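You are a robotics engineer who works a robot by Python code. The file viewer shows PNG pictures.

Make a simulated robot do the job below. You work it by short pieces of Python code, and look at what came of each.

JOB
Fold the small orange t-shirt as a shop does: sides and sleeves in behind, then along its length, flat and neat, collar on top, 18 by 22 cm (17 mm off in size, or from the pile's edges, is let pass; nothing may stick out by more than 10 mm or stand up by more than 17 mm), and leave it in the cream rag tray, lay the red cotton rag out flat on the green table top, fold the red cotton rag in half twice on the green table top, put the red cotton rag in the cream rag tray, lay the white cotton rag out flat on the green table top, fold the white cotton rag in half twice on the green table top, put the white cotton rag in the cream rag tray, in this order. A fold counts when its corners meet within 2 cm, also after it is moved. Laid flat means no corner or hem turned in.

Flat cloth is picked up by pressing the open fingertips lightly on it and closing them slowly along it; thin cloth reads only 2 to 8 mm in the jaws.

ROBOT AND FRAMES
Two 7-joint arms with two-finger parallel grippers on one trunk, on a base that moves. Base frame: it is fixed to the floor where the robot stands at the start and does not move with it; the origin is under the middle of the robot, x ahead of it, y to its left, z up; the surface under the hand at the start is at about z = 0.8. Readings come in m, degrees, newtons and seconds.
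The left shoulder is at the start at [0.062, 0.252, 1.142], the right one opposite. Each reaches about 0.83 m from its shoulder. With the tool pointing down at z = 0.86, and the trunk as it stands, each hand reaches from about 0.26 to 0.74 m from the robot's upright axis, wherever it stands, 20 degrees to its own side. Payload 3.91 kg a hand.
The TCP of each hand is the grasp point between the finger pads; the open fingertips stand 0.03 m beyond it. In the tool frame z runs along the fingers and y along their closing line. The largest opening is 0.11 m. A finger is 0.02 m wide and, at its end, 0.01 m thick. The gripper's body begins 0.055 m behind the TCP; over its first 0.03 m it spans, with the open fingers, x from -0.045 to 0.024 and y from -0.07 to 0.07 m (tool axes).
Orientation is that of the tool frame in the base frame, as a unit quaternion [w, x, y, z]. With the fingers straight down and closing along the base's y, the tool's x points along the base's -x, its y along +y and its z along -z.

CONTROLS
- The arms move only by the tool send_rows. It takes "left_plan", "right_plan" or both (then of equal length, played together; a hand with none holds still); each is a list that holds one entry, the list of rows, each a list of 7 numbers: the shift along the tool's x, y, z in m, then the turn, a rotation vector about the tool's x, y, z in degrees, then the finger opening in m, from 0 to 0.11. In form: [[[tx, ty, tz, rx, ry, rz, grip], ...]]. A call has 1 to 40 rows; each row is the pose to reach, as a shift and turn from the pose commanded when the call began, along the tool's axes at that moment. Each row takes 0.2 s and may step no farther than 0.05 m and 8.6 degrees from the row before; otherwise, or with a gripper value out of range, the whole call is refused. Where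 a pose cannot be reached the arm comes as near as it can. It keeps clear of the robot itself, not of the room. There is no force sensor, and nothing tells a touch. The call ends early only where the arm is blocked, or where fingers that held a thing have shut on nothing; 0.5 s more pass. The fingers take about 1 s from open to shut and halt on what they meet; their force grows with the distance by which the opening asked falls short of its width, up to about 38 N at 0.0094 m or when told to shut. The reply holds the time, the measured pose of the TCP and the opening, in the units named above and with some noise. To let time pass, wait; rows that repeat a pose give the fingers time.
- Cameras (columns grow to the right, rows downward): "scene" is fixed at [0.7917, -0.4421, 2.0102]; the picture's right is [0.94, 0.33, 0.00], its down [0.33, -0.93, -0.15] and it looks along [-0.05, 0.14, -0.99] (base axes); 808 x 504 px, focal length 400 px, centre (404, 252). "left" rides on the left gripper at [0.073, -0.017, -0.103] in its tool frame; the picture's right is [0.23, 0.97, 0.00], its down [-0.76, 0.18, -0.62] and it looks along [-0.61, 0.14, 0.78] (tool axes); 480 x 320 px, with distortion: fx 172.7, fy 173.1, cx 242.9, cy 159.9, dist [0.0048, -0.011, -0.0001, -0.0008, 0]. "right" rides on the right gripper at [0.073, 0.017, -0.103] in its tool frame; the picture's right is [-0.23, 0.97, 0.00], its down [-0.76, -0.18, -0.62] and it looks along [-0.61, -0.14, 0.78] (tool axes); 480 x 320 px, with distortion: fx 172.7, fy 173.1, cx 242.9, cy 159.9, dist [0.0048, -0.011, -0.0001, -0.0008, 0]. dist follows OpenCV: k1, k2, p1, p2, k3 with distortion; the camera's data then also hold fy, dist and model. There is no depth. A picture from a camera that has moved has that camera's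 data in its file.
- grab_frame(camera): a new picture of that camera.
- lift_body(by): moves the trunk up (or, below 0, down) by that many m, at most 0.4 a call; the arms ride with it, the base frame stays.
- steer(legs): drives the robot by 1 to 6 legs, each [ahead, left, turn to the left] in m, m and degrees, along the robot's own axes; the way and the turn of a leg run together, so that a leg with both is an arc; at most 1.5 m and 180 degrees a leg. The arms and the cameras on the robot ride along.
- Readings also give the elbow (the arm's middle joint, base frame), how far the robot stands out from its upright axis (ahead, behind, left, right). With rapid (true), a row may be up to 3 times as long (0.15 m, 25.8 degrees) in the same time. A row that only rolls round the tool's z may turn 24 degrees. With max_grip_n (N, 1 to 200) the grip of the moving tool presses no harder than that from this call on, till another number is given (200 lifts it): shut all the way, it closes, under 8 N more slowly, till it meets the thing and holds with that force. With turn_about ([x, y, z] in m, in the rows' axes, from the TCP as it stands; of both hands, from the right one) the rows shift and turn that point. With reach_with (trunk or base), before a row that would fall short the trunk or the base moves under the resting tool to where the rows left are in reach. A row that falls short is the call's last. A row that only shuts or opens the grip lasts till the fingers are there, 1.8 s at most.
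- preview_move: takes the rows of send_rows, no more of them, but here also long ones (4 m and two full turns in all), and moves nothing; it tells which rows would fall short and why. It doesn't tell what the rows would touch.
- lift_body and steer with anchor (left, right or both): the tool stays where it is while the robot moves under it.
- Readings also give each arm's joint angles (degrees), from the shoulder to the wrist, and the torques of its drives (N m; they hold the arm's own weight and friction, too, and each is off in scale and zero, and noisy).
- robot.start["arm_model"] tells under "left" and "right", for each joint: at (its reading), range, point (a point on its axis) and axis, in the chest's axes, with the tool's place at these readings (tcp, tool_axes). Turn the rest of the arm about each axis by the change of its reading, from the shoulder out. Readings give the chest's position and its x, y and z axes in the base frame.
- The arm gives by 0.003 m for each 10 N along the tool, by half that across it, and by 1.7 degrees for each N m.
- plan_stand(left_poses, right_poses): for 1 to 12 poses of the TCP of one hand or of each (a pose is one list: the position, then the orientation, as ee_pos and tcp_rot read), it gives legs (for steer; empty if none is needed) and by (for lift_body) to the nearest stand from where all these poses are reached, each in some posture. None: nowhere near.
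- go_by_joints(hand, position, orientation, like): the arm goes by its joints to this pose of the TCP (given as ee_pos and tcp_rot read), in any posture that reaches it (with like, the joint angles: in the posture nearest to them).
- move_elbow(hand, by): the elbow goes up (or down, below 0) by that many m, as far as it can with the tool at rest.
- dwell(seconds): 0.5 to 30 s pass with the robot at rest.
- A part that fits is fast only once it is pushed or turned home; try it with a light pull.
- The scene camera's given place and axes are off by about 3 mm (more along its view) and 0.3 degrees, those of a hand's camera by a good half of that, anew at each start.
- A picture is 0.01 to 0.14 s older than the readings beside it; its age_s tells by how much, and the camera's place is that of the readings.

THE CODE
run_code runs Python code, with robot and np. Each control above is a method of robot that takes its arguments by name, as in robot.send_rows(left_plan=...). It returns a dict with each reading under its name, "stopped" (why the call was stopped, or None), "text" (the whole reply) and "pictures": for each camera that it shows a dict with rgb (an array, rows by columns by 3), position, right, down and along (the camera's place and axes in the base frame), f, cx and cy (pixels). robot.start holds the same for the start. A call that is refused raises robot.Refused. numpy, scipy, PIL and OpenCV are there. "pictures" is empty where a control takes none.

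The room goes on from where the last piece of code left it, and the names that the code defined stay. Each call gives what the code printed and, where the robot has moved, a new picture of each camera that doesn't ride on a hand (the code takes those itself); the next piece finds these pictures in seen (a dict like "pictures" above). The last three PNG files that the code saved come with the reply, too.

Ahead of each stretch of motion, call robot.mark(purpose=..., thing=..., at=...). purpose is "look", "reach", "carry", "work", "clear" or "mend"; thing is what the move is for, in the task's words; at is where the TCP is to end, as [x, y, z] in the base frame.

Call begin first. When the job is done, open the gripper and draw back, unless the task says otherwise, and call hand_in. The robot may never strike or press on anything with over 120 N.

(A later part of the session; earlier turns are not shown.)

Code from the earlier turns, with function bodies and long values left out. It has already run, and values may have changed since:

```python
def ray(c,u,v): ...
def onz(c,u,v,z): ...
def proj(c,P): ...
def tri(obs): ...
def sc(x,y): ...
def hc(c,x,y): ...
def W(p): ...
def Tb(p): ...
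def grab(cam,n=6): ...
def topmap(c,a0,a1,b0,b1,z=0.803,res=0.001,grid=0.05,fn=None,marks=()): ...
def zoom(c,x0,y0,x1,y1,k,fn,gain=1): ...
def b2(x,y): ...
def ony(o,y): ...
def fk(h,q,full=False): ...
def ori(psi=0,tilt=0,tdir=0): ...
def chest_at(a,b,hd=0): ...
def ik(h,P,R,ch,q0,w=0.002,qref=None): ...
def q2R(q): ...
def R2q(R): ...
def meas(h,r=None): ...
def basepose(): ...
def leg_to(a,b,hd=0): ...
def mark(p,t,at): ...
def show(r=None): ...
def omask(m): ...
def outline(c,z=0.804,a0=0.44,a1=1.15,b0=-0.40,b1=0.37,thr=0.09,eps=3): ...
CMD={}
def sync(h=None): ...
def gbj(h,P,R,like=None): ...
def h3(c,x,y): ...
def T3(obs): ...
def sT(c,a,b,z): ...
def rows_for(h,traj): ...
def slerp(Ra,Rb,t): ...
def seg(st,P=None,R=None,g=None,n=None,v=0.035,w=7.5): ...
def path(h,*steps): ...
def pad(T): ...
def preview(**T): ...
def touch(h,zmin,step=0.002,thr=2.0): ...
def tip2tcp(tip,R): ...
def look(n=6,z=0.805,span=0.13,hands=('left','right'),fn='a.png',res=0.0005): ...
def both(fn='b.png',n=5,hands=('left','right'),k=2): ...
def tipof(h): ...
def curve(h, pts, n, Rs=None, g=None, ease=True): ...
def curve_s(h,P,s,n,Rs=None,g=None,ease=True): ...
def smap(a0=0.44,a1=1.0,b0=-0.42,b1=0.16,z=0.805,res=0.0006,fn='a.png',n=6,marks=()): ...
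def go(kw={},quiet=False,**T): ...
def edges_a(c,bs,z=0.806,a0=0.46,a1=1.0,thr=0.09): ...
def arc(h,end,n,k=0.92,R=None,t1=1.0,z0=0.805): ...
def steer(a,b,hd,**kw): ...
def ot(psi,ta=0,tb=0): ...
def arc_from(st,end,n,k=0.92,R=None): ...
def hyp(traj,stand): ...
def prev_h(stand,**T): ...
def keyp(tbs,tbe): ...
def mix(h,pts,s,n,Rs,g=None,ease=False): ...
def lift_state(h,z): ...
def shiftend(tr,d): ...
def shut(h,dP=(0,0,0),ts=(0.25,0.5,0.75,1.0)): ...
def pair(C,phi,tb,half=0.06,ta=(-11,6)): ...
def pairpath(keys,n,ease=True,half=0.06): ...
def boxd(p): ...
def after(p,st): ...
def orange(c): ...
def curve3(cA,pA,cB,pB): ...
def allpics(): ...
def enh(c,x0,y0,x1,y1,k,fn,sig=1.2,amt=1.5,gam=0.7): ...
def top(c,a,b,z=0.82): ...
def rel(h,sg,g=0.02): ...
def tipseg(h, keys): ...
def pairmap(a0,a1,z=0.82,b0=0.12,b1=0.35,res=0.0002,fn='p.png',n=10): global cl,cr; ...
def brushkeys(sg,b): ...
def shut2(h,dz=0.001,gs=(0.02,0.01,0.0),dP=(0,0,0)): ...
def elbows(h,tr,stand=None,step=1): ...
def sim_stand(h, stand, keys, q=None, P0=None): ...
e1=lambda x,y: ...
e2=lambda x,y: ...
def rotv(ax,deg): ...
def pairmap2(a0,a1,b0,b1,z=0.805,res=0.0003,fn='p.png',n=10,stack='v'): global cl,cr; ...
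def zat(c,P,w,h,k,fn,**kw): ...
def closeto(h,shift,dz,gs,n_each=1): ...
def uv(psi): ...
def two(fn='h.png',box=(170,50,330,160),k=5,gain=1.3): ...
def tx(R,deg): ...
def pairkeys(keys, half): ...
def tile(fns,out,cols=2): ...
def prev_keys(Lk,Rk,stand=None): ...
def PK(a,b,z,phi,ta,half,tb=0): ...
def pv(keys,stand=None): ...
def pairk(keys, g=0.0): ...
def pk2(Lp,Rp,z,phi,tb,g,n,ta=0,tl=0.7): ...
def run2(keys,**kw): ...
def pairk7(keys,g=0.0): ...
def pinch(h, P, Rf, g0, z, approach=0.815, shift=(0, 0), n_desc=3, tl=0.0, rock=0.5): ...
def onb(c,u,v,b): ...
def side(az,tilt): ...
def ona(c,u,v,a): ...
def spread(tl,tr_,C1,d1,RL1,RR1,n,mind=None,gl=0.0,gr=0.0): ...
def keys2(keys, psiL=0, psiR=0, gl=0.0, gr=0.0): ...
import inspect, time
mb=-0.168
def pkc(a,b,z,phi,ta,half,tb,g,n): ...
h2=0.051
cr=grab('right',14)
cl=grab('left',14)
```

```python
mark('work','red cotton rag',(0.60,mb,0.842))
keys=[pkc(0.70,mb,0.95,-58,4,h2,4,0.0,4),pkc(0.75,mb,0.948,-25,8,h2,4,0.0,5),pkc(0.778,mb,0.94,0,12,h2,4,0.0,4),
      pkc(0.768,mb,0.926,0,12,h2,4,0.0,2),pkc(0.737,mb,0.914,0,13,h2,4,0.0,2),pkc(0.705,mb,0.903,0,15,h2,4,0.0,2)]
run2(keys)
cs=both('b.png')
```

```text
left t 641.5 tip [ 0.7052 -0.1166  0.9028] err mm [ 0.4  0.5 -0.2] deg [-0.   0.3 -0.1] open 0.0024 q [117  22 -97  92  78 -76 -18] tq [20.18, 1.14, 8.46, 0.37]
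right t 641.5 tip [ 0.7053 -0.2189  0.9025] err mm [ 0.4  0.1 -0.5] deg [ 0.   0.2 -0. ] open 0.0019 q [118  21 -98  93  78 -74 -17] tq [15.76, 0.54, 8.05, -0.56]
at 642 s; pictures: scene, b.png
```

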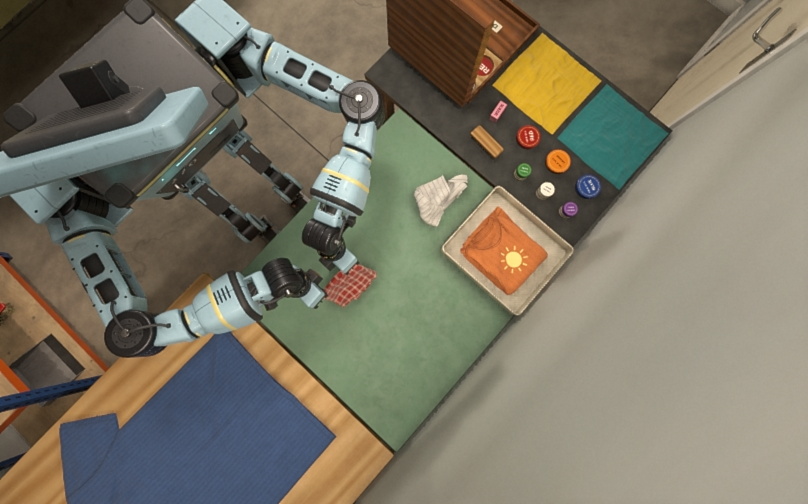

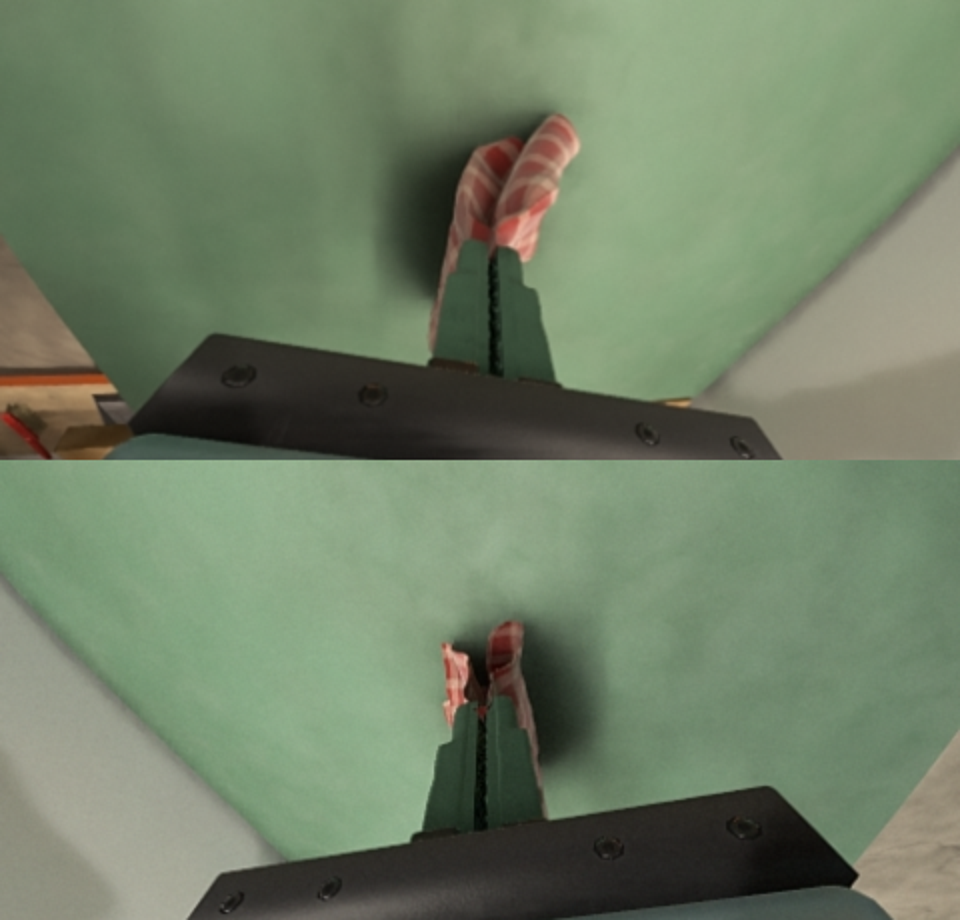

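```python
keys=[pkc(0.665,mb,0.87,0,17,h2,4,0.0,3),pkc(0.63,mb,0.835,0,20,h2,4,0.0,3),pkc(0.61,mb,0.814,0,22,h2,4,0.0,2)]
run2(keys)
smap(0.56,0.80,-0.29,-0.05,res=0.0003,z=0.81,fn='a.png',n=12)
cs=both('b.png',n=8)
```

```text
left t 643.8 tip [ 0.6104 -0.1171  0.8142] err mm [ 0.3 -0.   0.1] deg [-0.1 -0.2 -0.1] open 0.0024 q [ 109   25 -106  114   54  -73    8] tq [17.86, 0.66, 7.35, 1.33]
right t 643.8 tip [ 0.6104 -0.2185  0.8137] err mm [ 0.4  0.5 -0.2] deg [-0.   0.1 -0. ] open 0.0019 q [ 111   24 -108  114   54  -72    9] tq [12.92, -0.53, 7.43, 0.14]
at 644 s; pictures: scene, a.png, b.png
```

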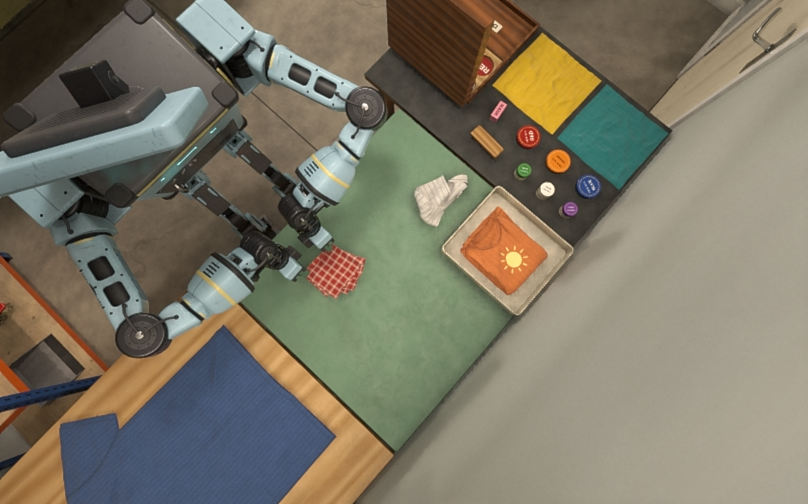

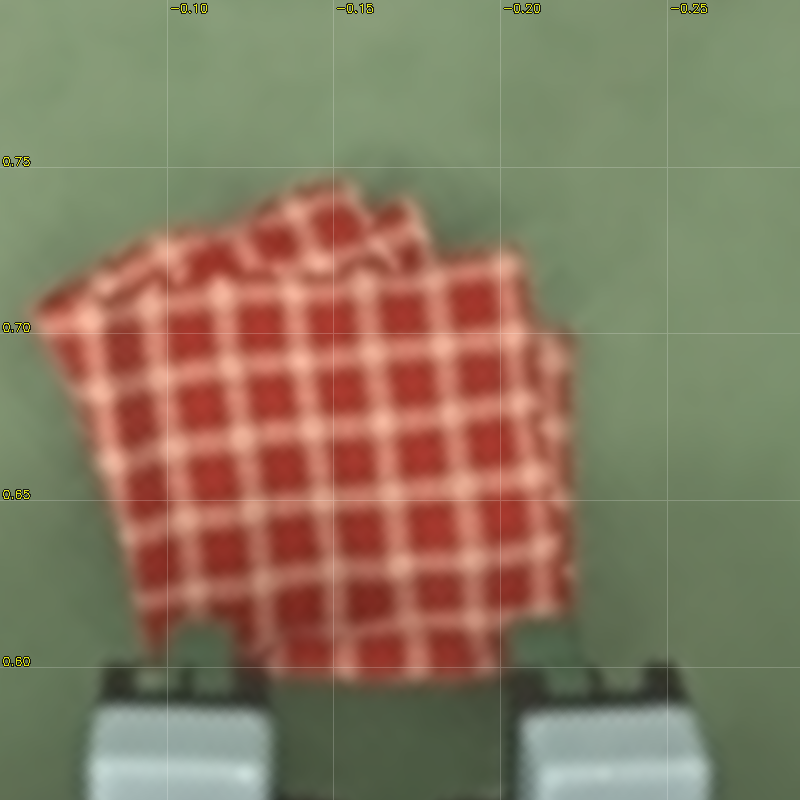

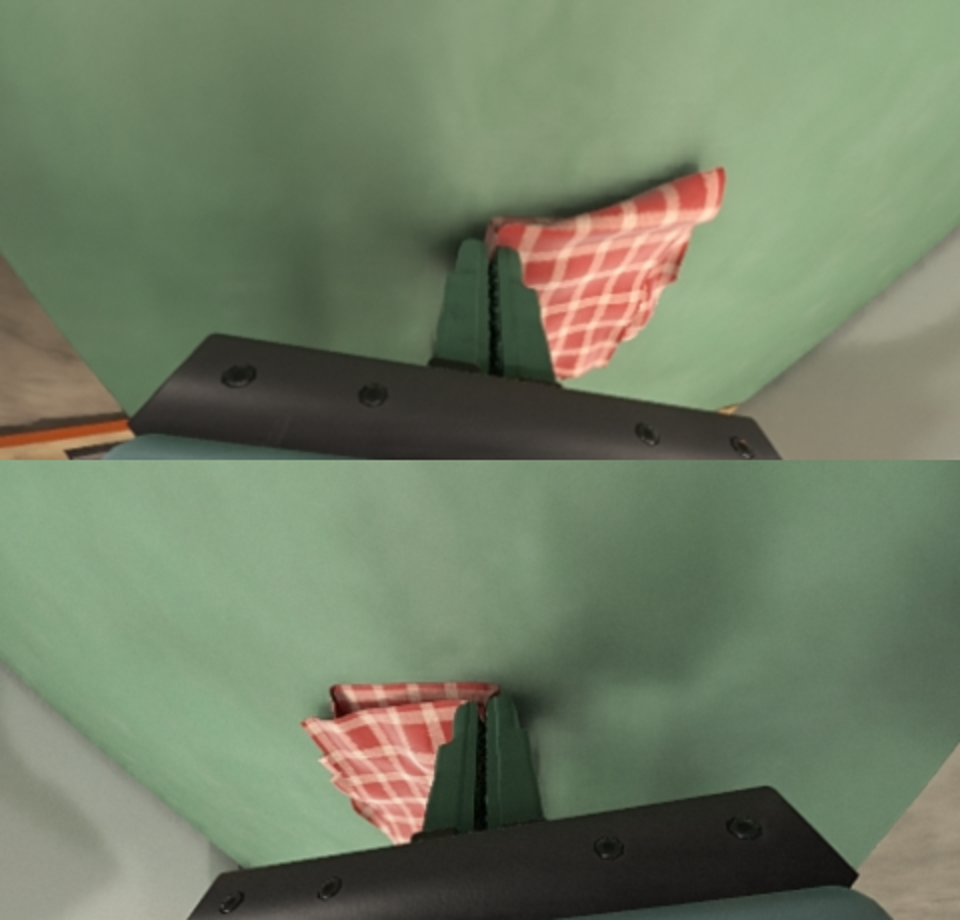

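```python
mark('mend','red cotton rag',(0.70,-0.14,0.89))
keys=[pkc(0.608,mb,0.817,0,22,h2,4,0.014,2),pkc(0.604,mb,0.823,0,22,h2,4,0.022,2),pkc(0.598,mb,0.85,0,20,h2+0.003,4,0.028,2),
      pkc(0.65,-0.152,0.868,0,12,0.062,3,0.034,3),pkc(0.70,-0.143,0.862,4,4,0.066,2,0.036,3)]
run2(keys)
pairmap2(0.58,0.78,-0.26,-0.04,z=0.81,res=0.0003,stack='h')
smap(0.56,0.80,-0.29,-0.05,res=0.0003,z=0.81,fn='a.png',n=8)
```

```text
left t 646.7 tip [ 0.6955 -0.0773  0.8624] err mm [0.1 0.  0.4] deg [-0.2  0.  -0.1] open 0.0355 q [113  24 -97  86  86 -78 -23] tq [21.01, 1.34, 7.76, 0.82]
right t 646.7 tip [ 0.7046 -0.2081  0.8616] err mm [ 0.2  0.7 -0.4] deg [ 0.1  0.4 -0. ] open 0.0348 q [114  15 -98  78  88 -77 -30] tq [16.45, 0.59, 7.41, -0.37]
cams [ 0.6656 -0.0017  0.9914] [ 0.6857 -0.2869  0.9904]
at 647 s; pictures: scene, p.png, a.png
```

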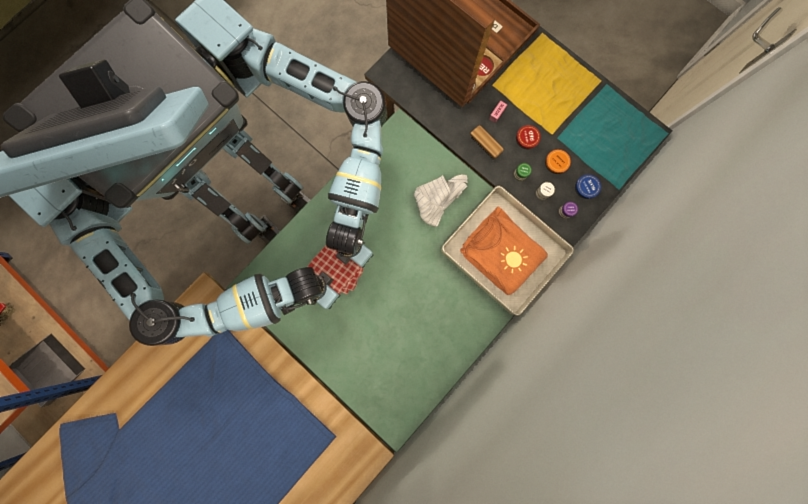

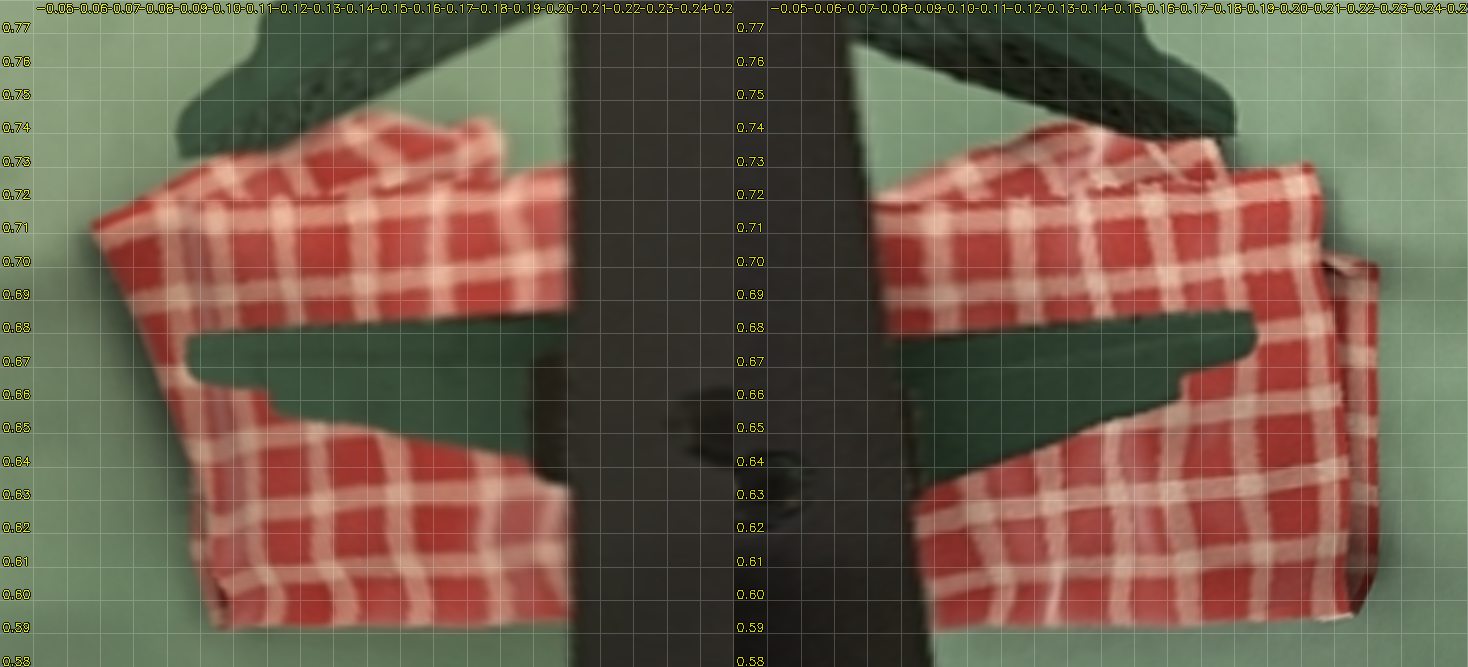

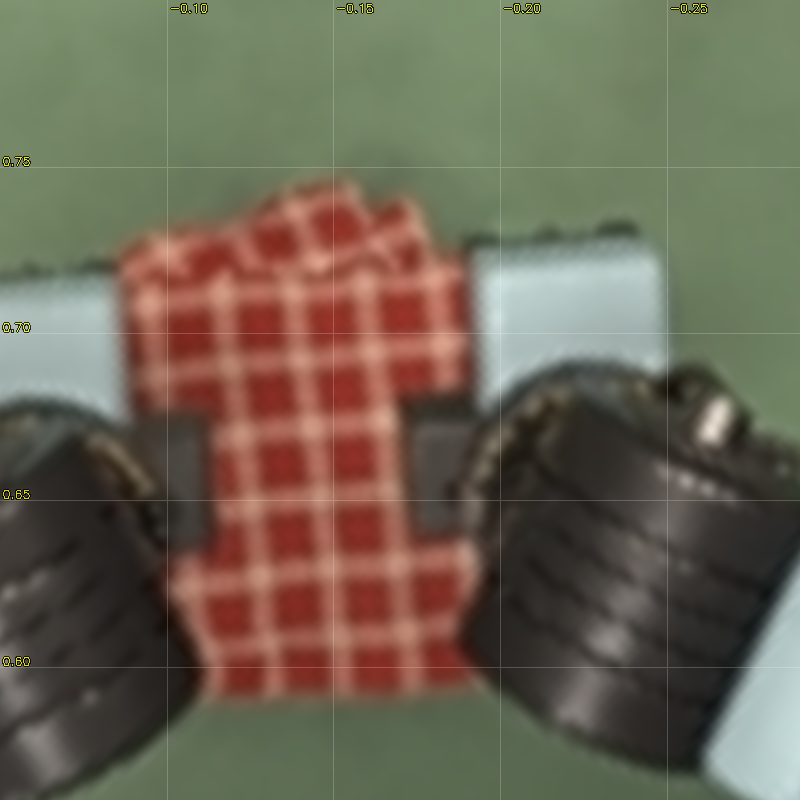

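```python
f1=zat(cr,(0.67,-0.205,0.81),170,110,6,'r.png',gam=0.75)
f2=zat(cl,(0.68,-0.11,0.81),170,110,6,'l.png',gam=0.8)
```

```text
r.png 193 49 6
l.png 136 72 6
at 647 s; pictures: r.png, l.png
```

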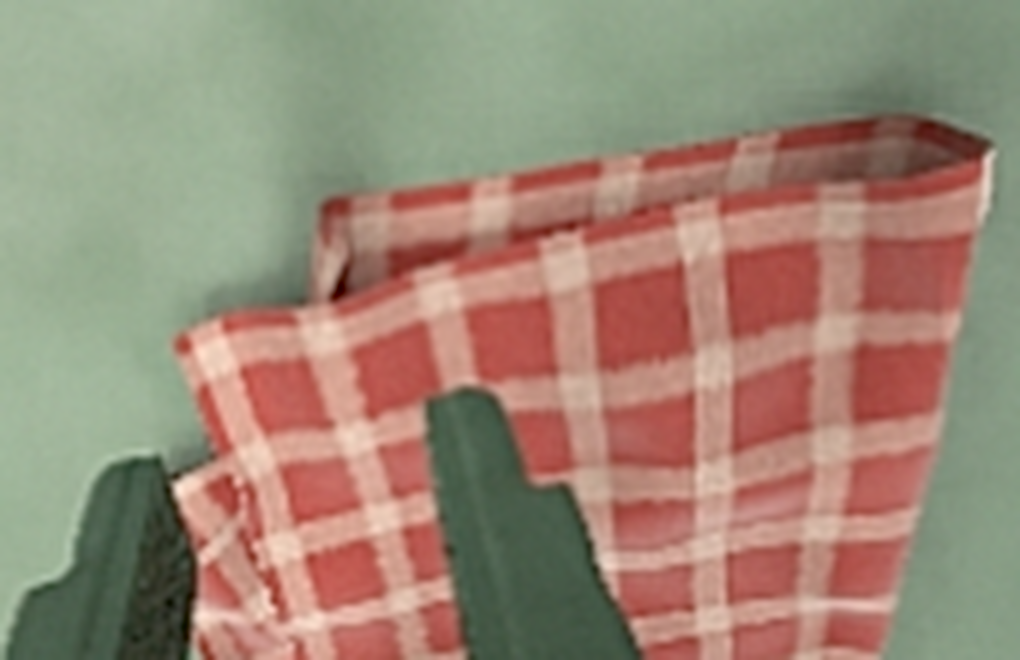

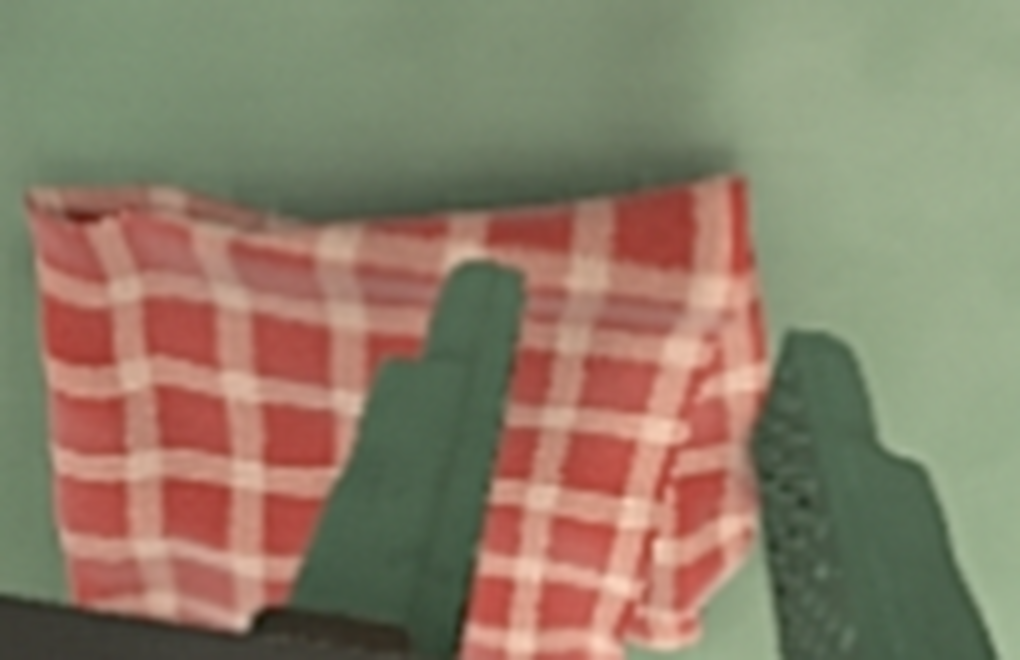

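```python
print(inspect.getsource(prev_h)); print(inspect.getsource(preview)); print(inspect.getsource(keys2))
Rc=ot(4,0,2.5)
kk=[((0.712,-0.195,0.85),ot(45,2,1)),((0.717,-0.1865,0.825),Rc),((0.717,-0.1865,0.8029),Rc),((0.69,-0.19,0.87),ot(4,10,2)),((0.61,-0.195,0.915),ot(2,30,0)),((0.54,-0.2,0.885),ot(0,48,0)),((0.51,-0.203,0.856),ot(0,55,0))]
prev_h('right',kk)
```

```text
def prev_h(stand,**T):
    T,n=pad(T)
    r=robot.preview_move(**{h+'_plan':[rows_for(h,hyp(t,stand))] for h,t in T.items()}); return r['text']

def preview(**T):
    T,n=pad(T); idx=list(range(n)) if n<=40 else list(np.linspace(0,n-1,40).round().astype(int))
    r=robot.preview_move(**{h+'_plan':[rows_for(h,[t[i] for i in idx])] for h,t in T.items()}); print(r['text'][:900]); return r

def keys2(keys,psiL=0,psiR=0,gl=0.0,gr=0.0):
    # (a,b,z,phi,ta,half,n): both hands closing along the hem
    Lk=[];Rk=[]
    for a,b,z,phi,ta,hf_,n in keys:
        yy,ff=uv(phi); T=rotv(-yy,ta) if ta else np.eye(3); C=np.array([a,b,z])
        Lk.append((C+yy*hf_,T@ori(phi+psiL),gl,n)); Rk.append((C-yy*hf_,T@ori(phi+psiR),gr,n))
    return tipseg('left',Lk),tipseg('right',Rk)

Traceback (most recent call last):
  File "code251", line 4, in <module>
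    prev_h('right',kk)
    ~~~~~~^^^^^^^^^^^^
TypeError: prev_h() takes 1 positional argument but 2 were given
at 647 s; pictures: none, as the robot has not moved
```

```python
R=tipseg('right',[(k[0],k[1],0.033,3) for k in kk])
L=tipseg('left',[((0.725,-0.03,0.885),ot(-88,2,-2),0.034,4)])
r=preview(left=L,right=R)
```

```text
every row is in reach
at 647 s; pictures: scene
```

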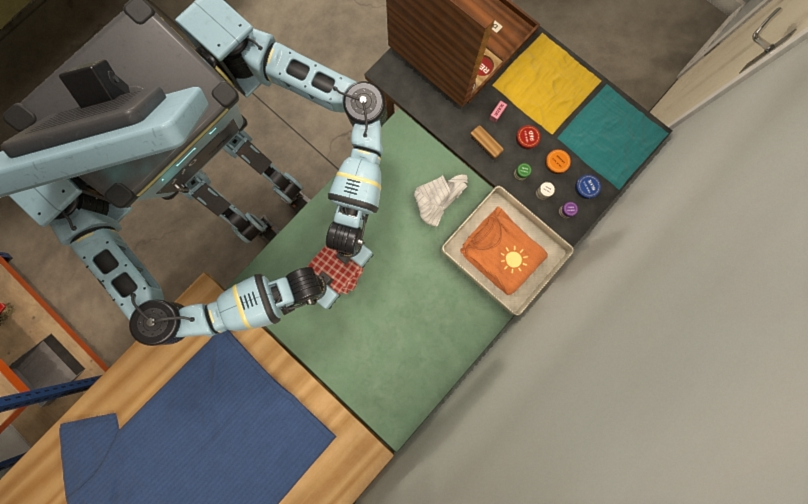

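```python
mark('mend','red cotton rag',(0.717,-0.18,0.833))
R=tipseg('right',[((0.712,-0.197,0.852),ot(50,2,1),0.033,3),((0.717,-0.1865,0.83),Rc,0.033,3)])
L=tipseg('left',[((0.725,-0.025,0.885),ot(-88,2,-4),0.034,3)])
go(left=L,right=R)
pairmap2(0.66,0.78,-0.25,-0.12,z=0.805,res=0.0002,stack='h')
```

```text
Traceback (most recent call last):
  File "code253", line 4, in <module>
    go(left=L,right=R)
    ~~^^^^^^^^^^^^^^^^
  File "code27", line 5, in go
    r=robot.send_rows(**{h+'_plan':[rows_for(h,t[i:i+40])] for h,t in T.items()},**kw); ST['r']=r
Refused: row 1 steps farther than a row can; nothing moved
at 647 s; pictures: scene
```

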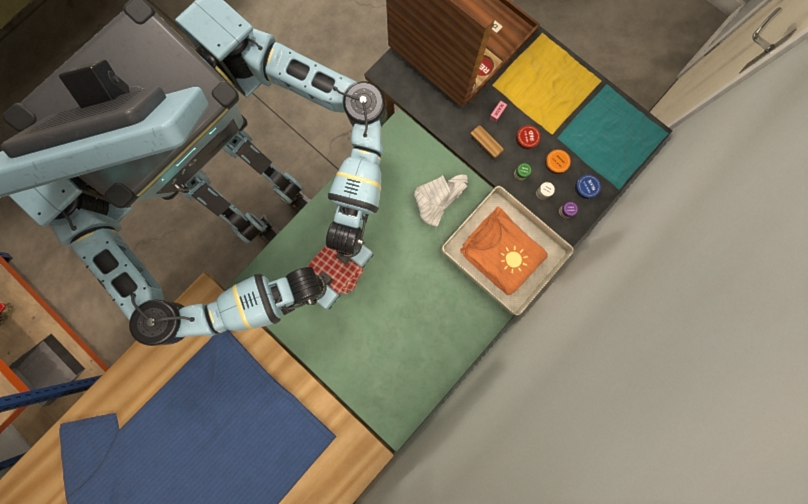

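```python
R=tipseg('right',[((0.712,-0.197,0.852),ot(50,2,1),0.033,6),((0.717,-0.1865,0.83),Rc,0.033,6)])
L=tipseg('left',[((0.725,-0.025,0.885),ot(-88,2,-4),0.034,4)])
go(left=L,right=R)
pairmap2(0.66,0.78,-0.25,-0.12,z=0.805,res=0.0002,stack='h')
```

```text
left t 649.5 tip [ 0.7258 -0.0249  0.8848] err mm [ 0.8  0.  -0.2] deg [ 0.   0.  -0.2] open 0.0355 q [115  28 -96  81  91 -79 -36] tq [20.9, 1.2, 8.2, 0.05]
right t 649.5 tip [ 0.7173 -0.1863  0.8295] err mm [ 0.2  0.2 -0.5] deg [-0.  -0.1 -0.2] open 0.0319 q [110   8 -98  66  89 -77  54] tq [16.54, -0.09, 7.03, -0.28]
cams [0.7014 0.0556 1.012 ] [ 0.6443 -0.1798  0.9627]
at 650 s; pictures: scene, p.png
```

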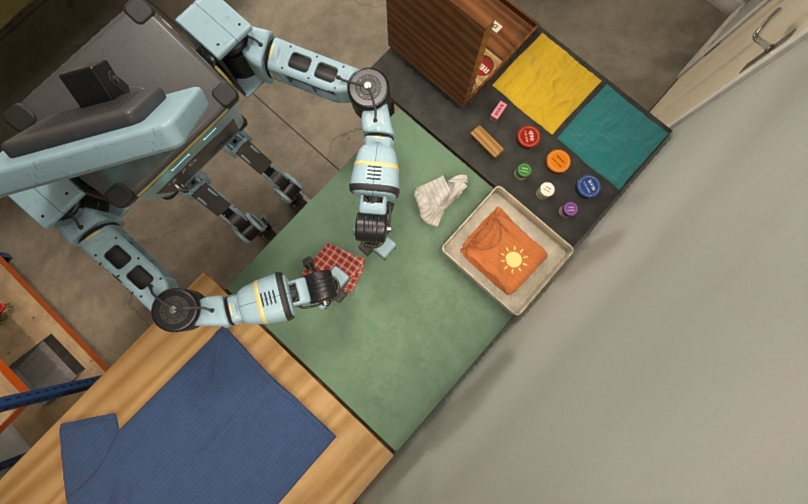

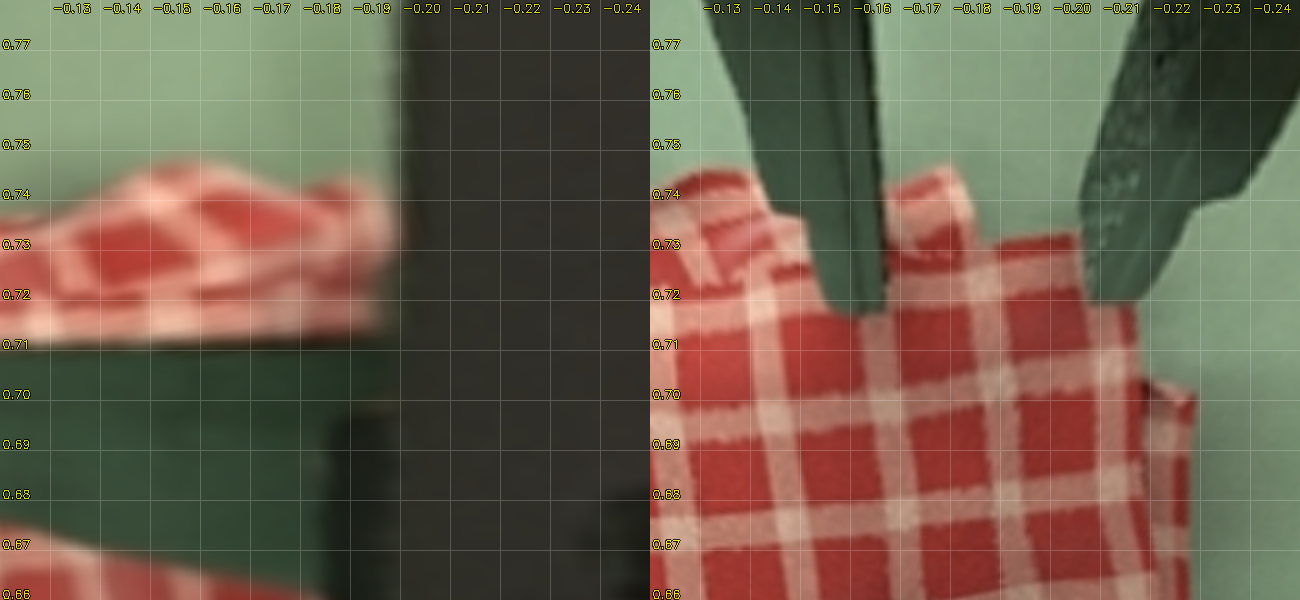

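```python
R=pinch('right',(0.7175,-0.188),Rc,0.033,0.8031,approach=None,shift=(0,0.004),n_desc=4)
go(right=R)
Rk=CMD['right'][1]
go(right=tipseg('right',[((0.712,-0.186,0.825),ot(4,4,2.5),0.0,2),((0.695,-0.19,0.862),ot(4,10,2),0.0,2)]))
cs=both('b.png')
```

```text
right t 652.1 tip [ 0.7185 -0.1836  0.8051] err mm [0.9 0.5 2.1] deg [-0.1 -0.2 -0.2] open 0.0019 q [107   5 -97  59  89 -78  51] tq [15.16, -1.37, 5.69, -0.49]
right t 653.4 tip [ 0.6956 -0.1906  0.8621] err mm [ 0.7 -0.7  0.1] deg [0.3 0.2 0. ] open 0.0019 q [ 114   14 -100   85   80  -75   69] tq [15.52, -0.22, 8.33, -0.11]
at 653 s; pictures: scene, b.png
```

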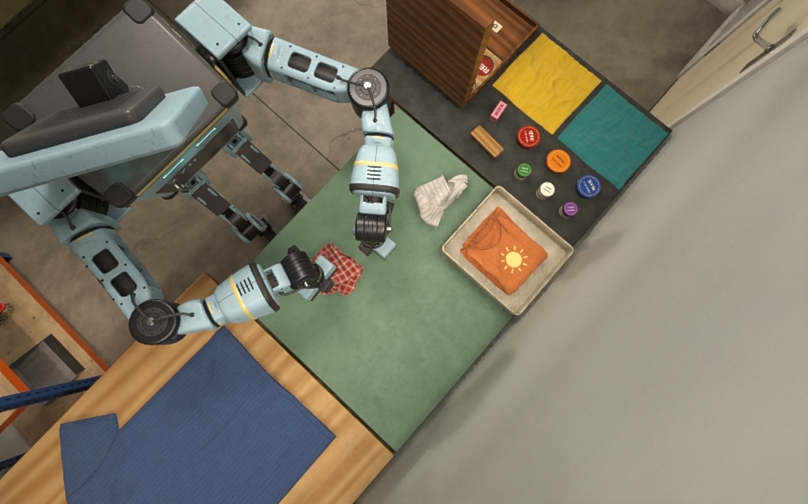

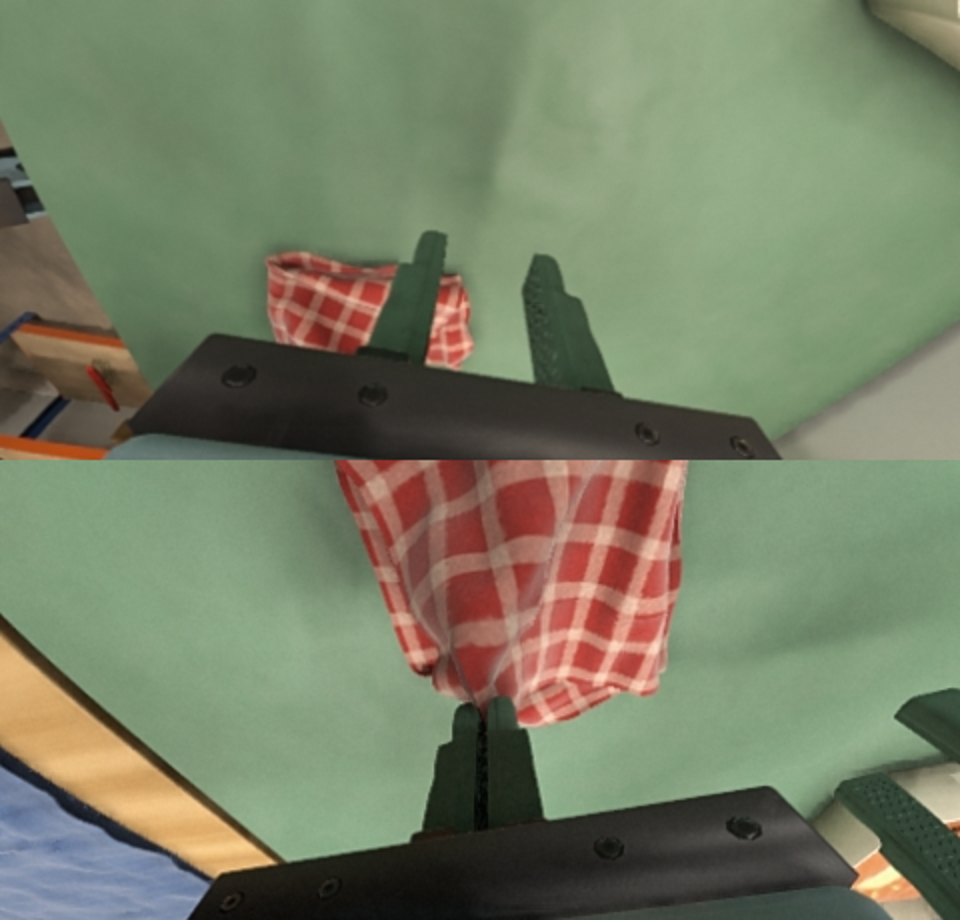

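```python
mark('mend','red cotton rag',(0.50,-0.205,0.875))
R=tipseg('right',[((0.66,-0.195,0.893),ot(3,20,1),0.0,2),((0.61,-0.20,0.908),ot(2,32,0),0.0,2),((0.555,-0.205,0.897),ot(0,45,0),0.0,2),((0.515,-0.21,0.865),ot(0,55,0),0.0,3)])
L=tipseg('left',[((0.725,-0.025,0.885),ot(-88,2,-4),0.034,3),((0.715,-0.17,0.88),ot(-88,0,-2),0.034,6)])
go(left=L,right=R)
cs=both('b.png')
smap(0.45,0.80,-0.33,0.02,res=0.0004,z=0.81,fn='a.png',n=8)
```

```text
left t 655.7 tip [ 0.7153 -0.1699  0.8798] err mm [ 0.2  0.2 -0.2] deg [-0.2 -0.1 -0.1] open 0.0355 q [114   6 -96  66  92 -82 -28] tq [21.94, 0.87, 7.28, 0.26]
right t 655.7 tip [ 0.5148 -0.2091  0.8653] err mm [-0.2  0.9  0.3] deg [-0.   0.   0.2] open 0.0019 q [ 112    3 -124  136   26 -113  138] tq [10.11, 0.27, 5.69, 1.36]
at 656 s; pictures: scene, b.png, a.png
```

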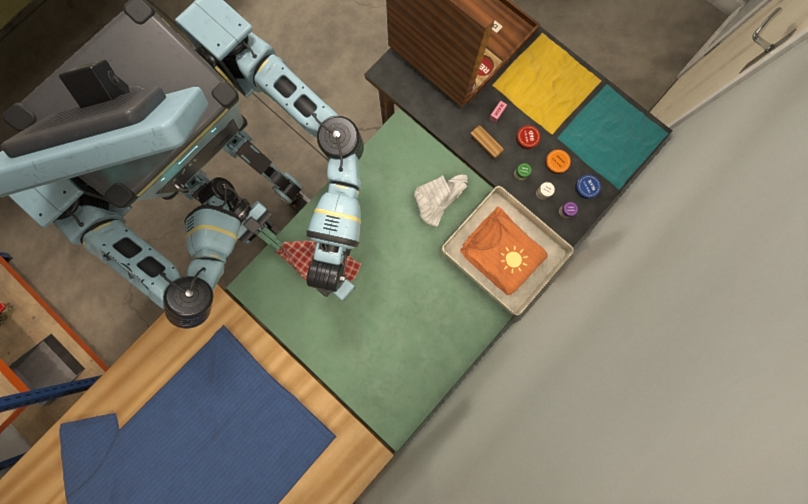

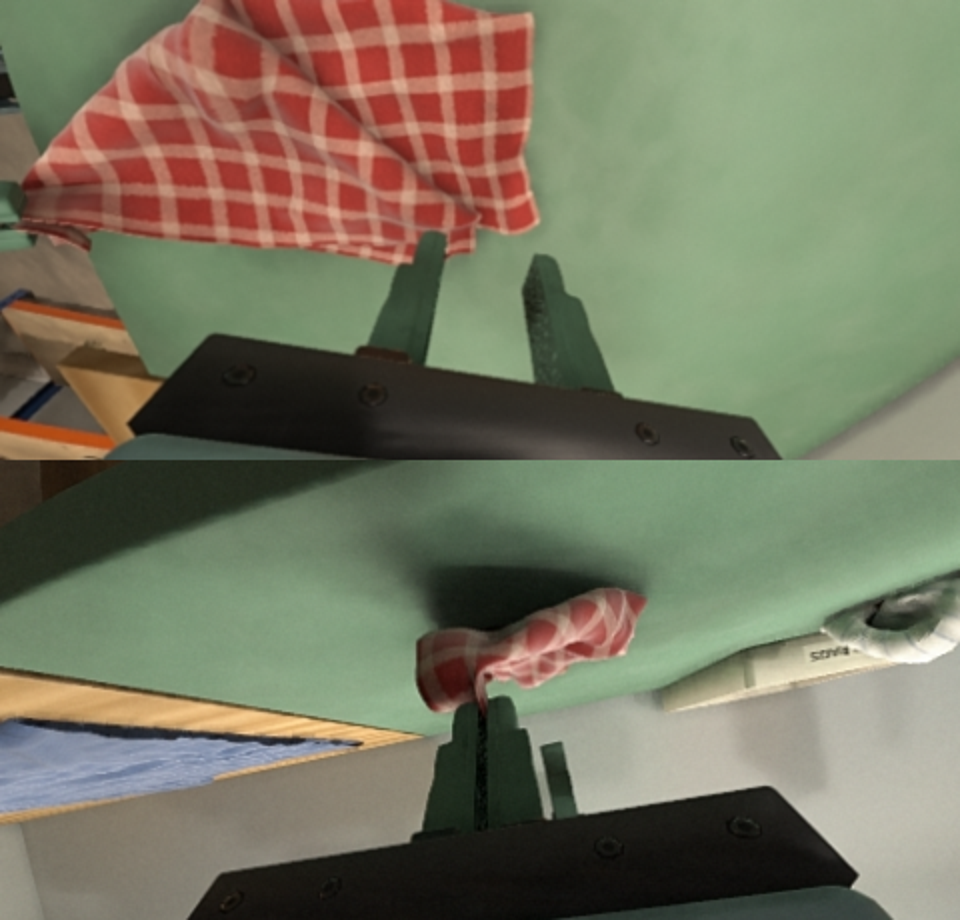

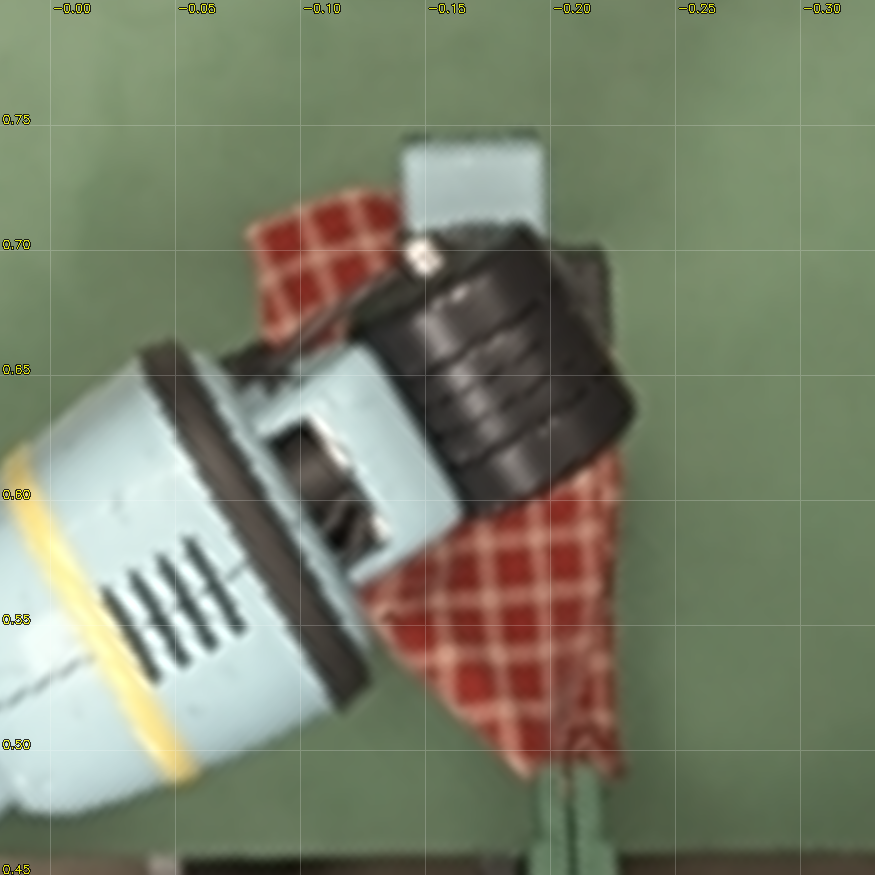

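```python
cl=grab('left',12)
topmap(cl,0.50,0.78,-0.27,-0.04,0.806,0.0003,0.01,'l.png')
f=zat(cl,(0.70,-0.19,0.806),130,110,8,'r.png')
```

```text
r.png 163 55 8
at 656 s; pictures: l.png, r.png
```

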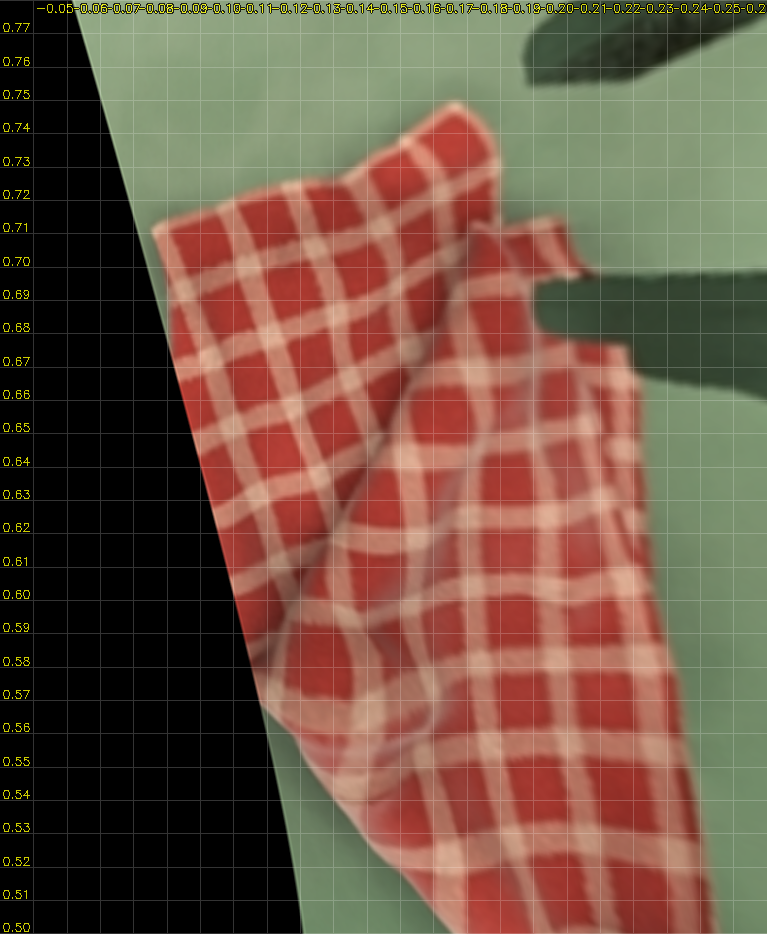

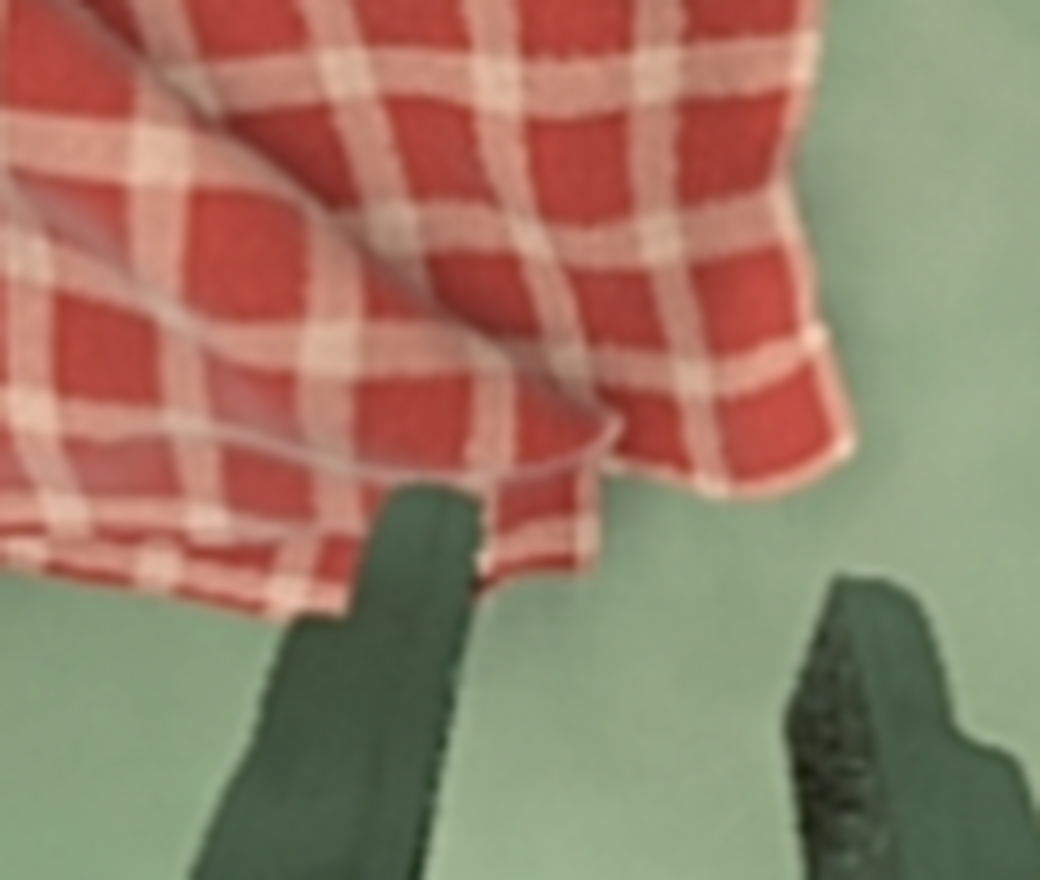

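```python
mark('mend','red cotton rag',(0.678,-0.195,0.836))
Rd=tx(ot(-80,0,0),0.7)
go(left=tipseg('left',[((0.68,-0.197,0.842),Rd,0.034,4)]))
cl=grab('left',12)
topmap(cl,0.60,0.76,-0.26,-0.12,0.81,0.0002,0.01,'l.png')
f=zat(cl,(0.685,-0.19,0.808),130,100,8,'r.png')
```

```text
left t 656.9 tip [ 0.6799 -0.197   0.8417] err mm [ 0.   0.1 -0.3] deg [-0.2  0.2  0. ] open 0.0355 q [111   3 -99  69  90 -80 -14] tq [20.83, 0.61, 7.05, 0.05]
r.png 186 60 8
at 657 s; pictures: scene, l.png, r.png
```

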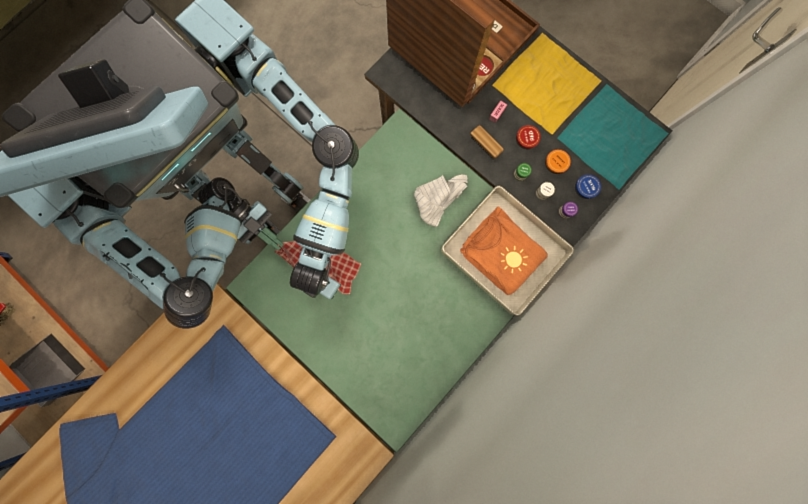

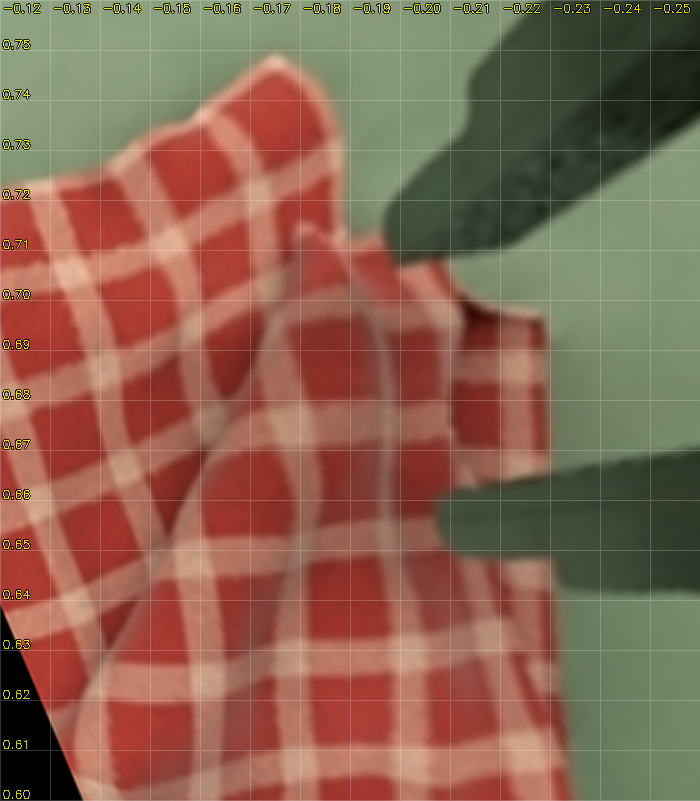

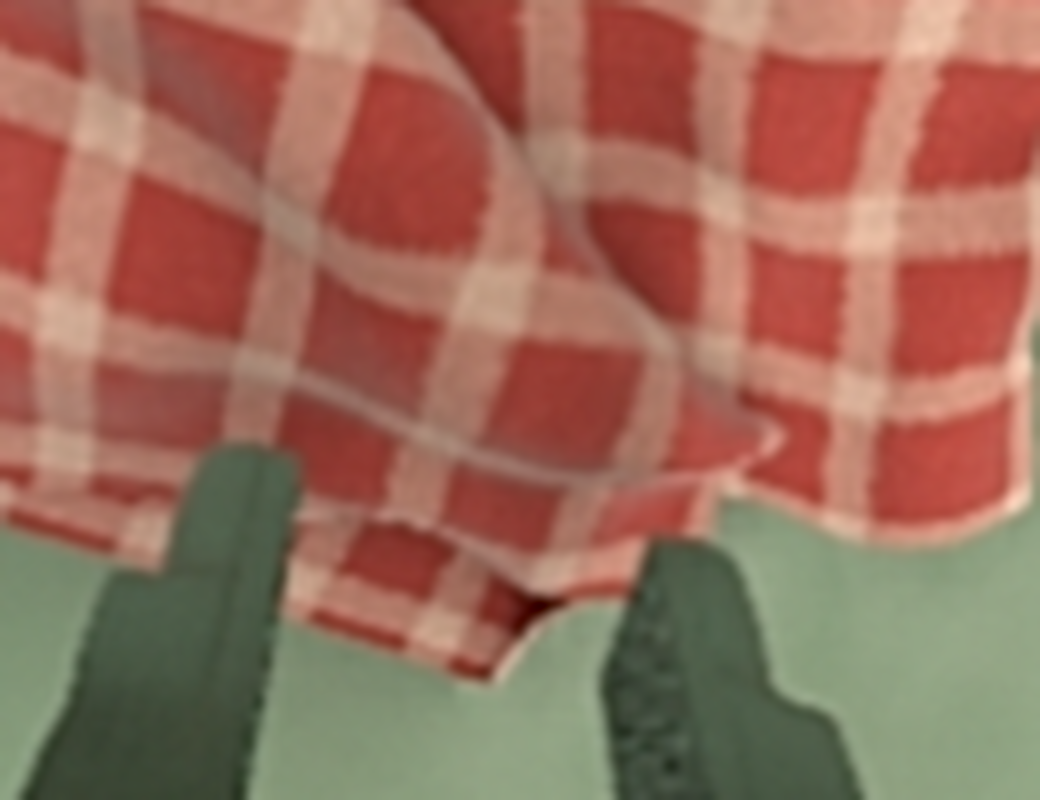

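```python
go(left=pinch('left',(0.681,-0.1965),Rd,0.034,0.8045,approach=None,shift=(0,0),n_desc=4))
go(left=tipseg('left',[((0.682,-0.196,0.825),Rd,0.0,2),((0.684,-0.192,0.87),Rd,0.0,2)]))
cs=both('b.png')
```

```text
left t 659.2 tip [ 0.6815 -0.1967  0.8056] err mm [ 0.5 -0.   1.1] deg [-0.3 -0.  -0. ] open 0.0022 q [ 108    0 -100   64   87  -79  -15] tq [19.23, 0.65, 6.01, 0.13]
left t 660.4 tip [ 0.6843 -0.1914  0.8705] err mm [0.3 0.6 0.5] deg [-0.1 -0.1 -0.1] open 0.0024 q [114   4 -97  70  92 -82 -14] tq [21.5, 0.49, 7.51, -0.31]
at 660 s; pictures: scene, b.png
```

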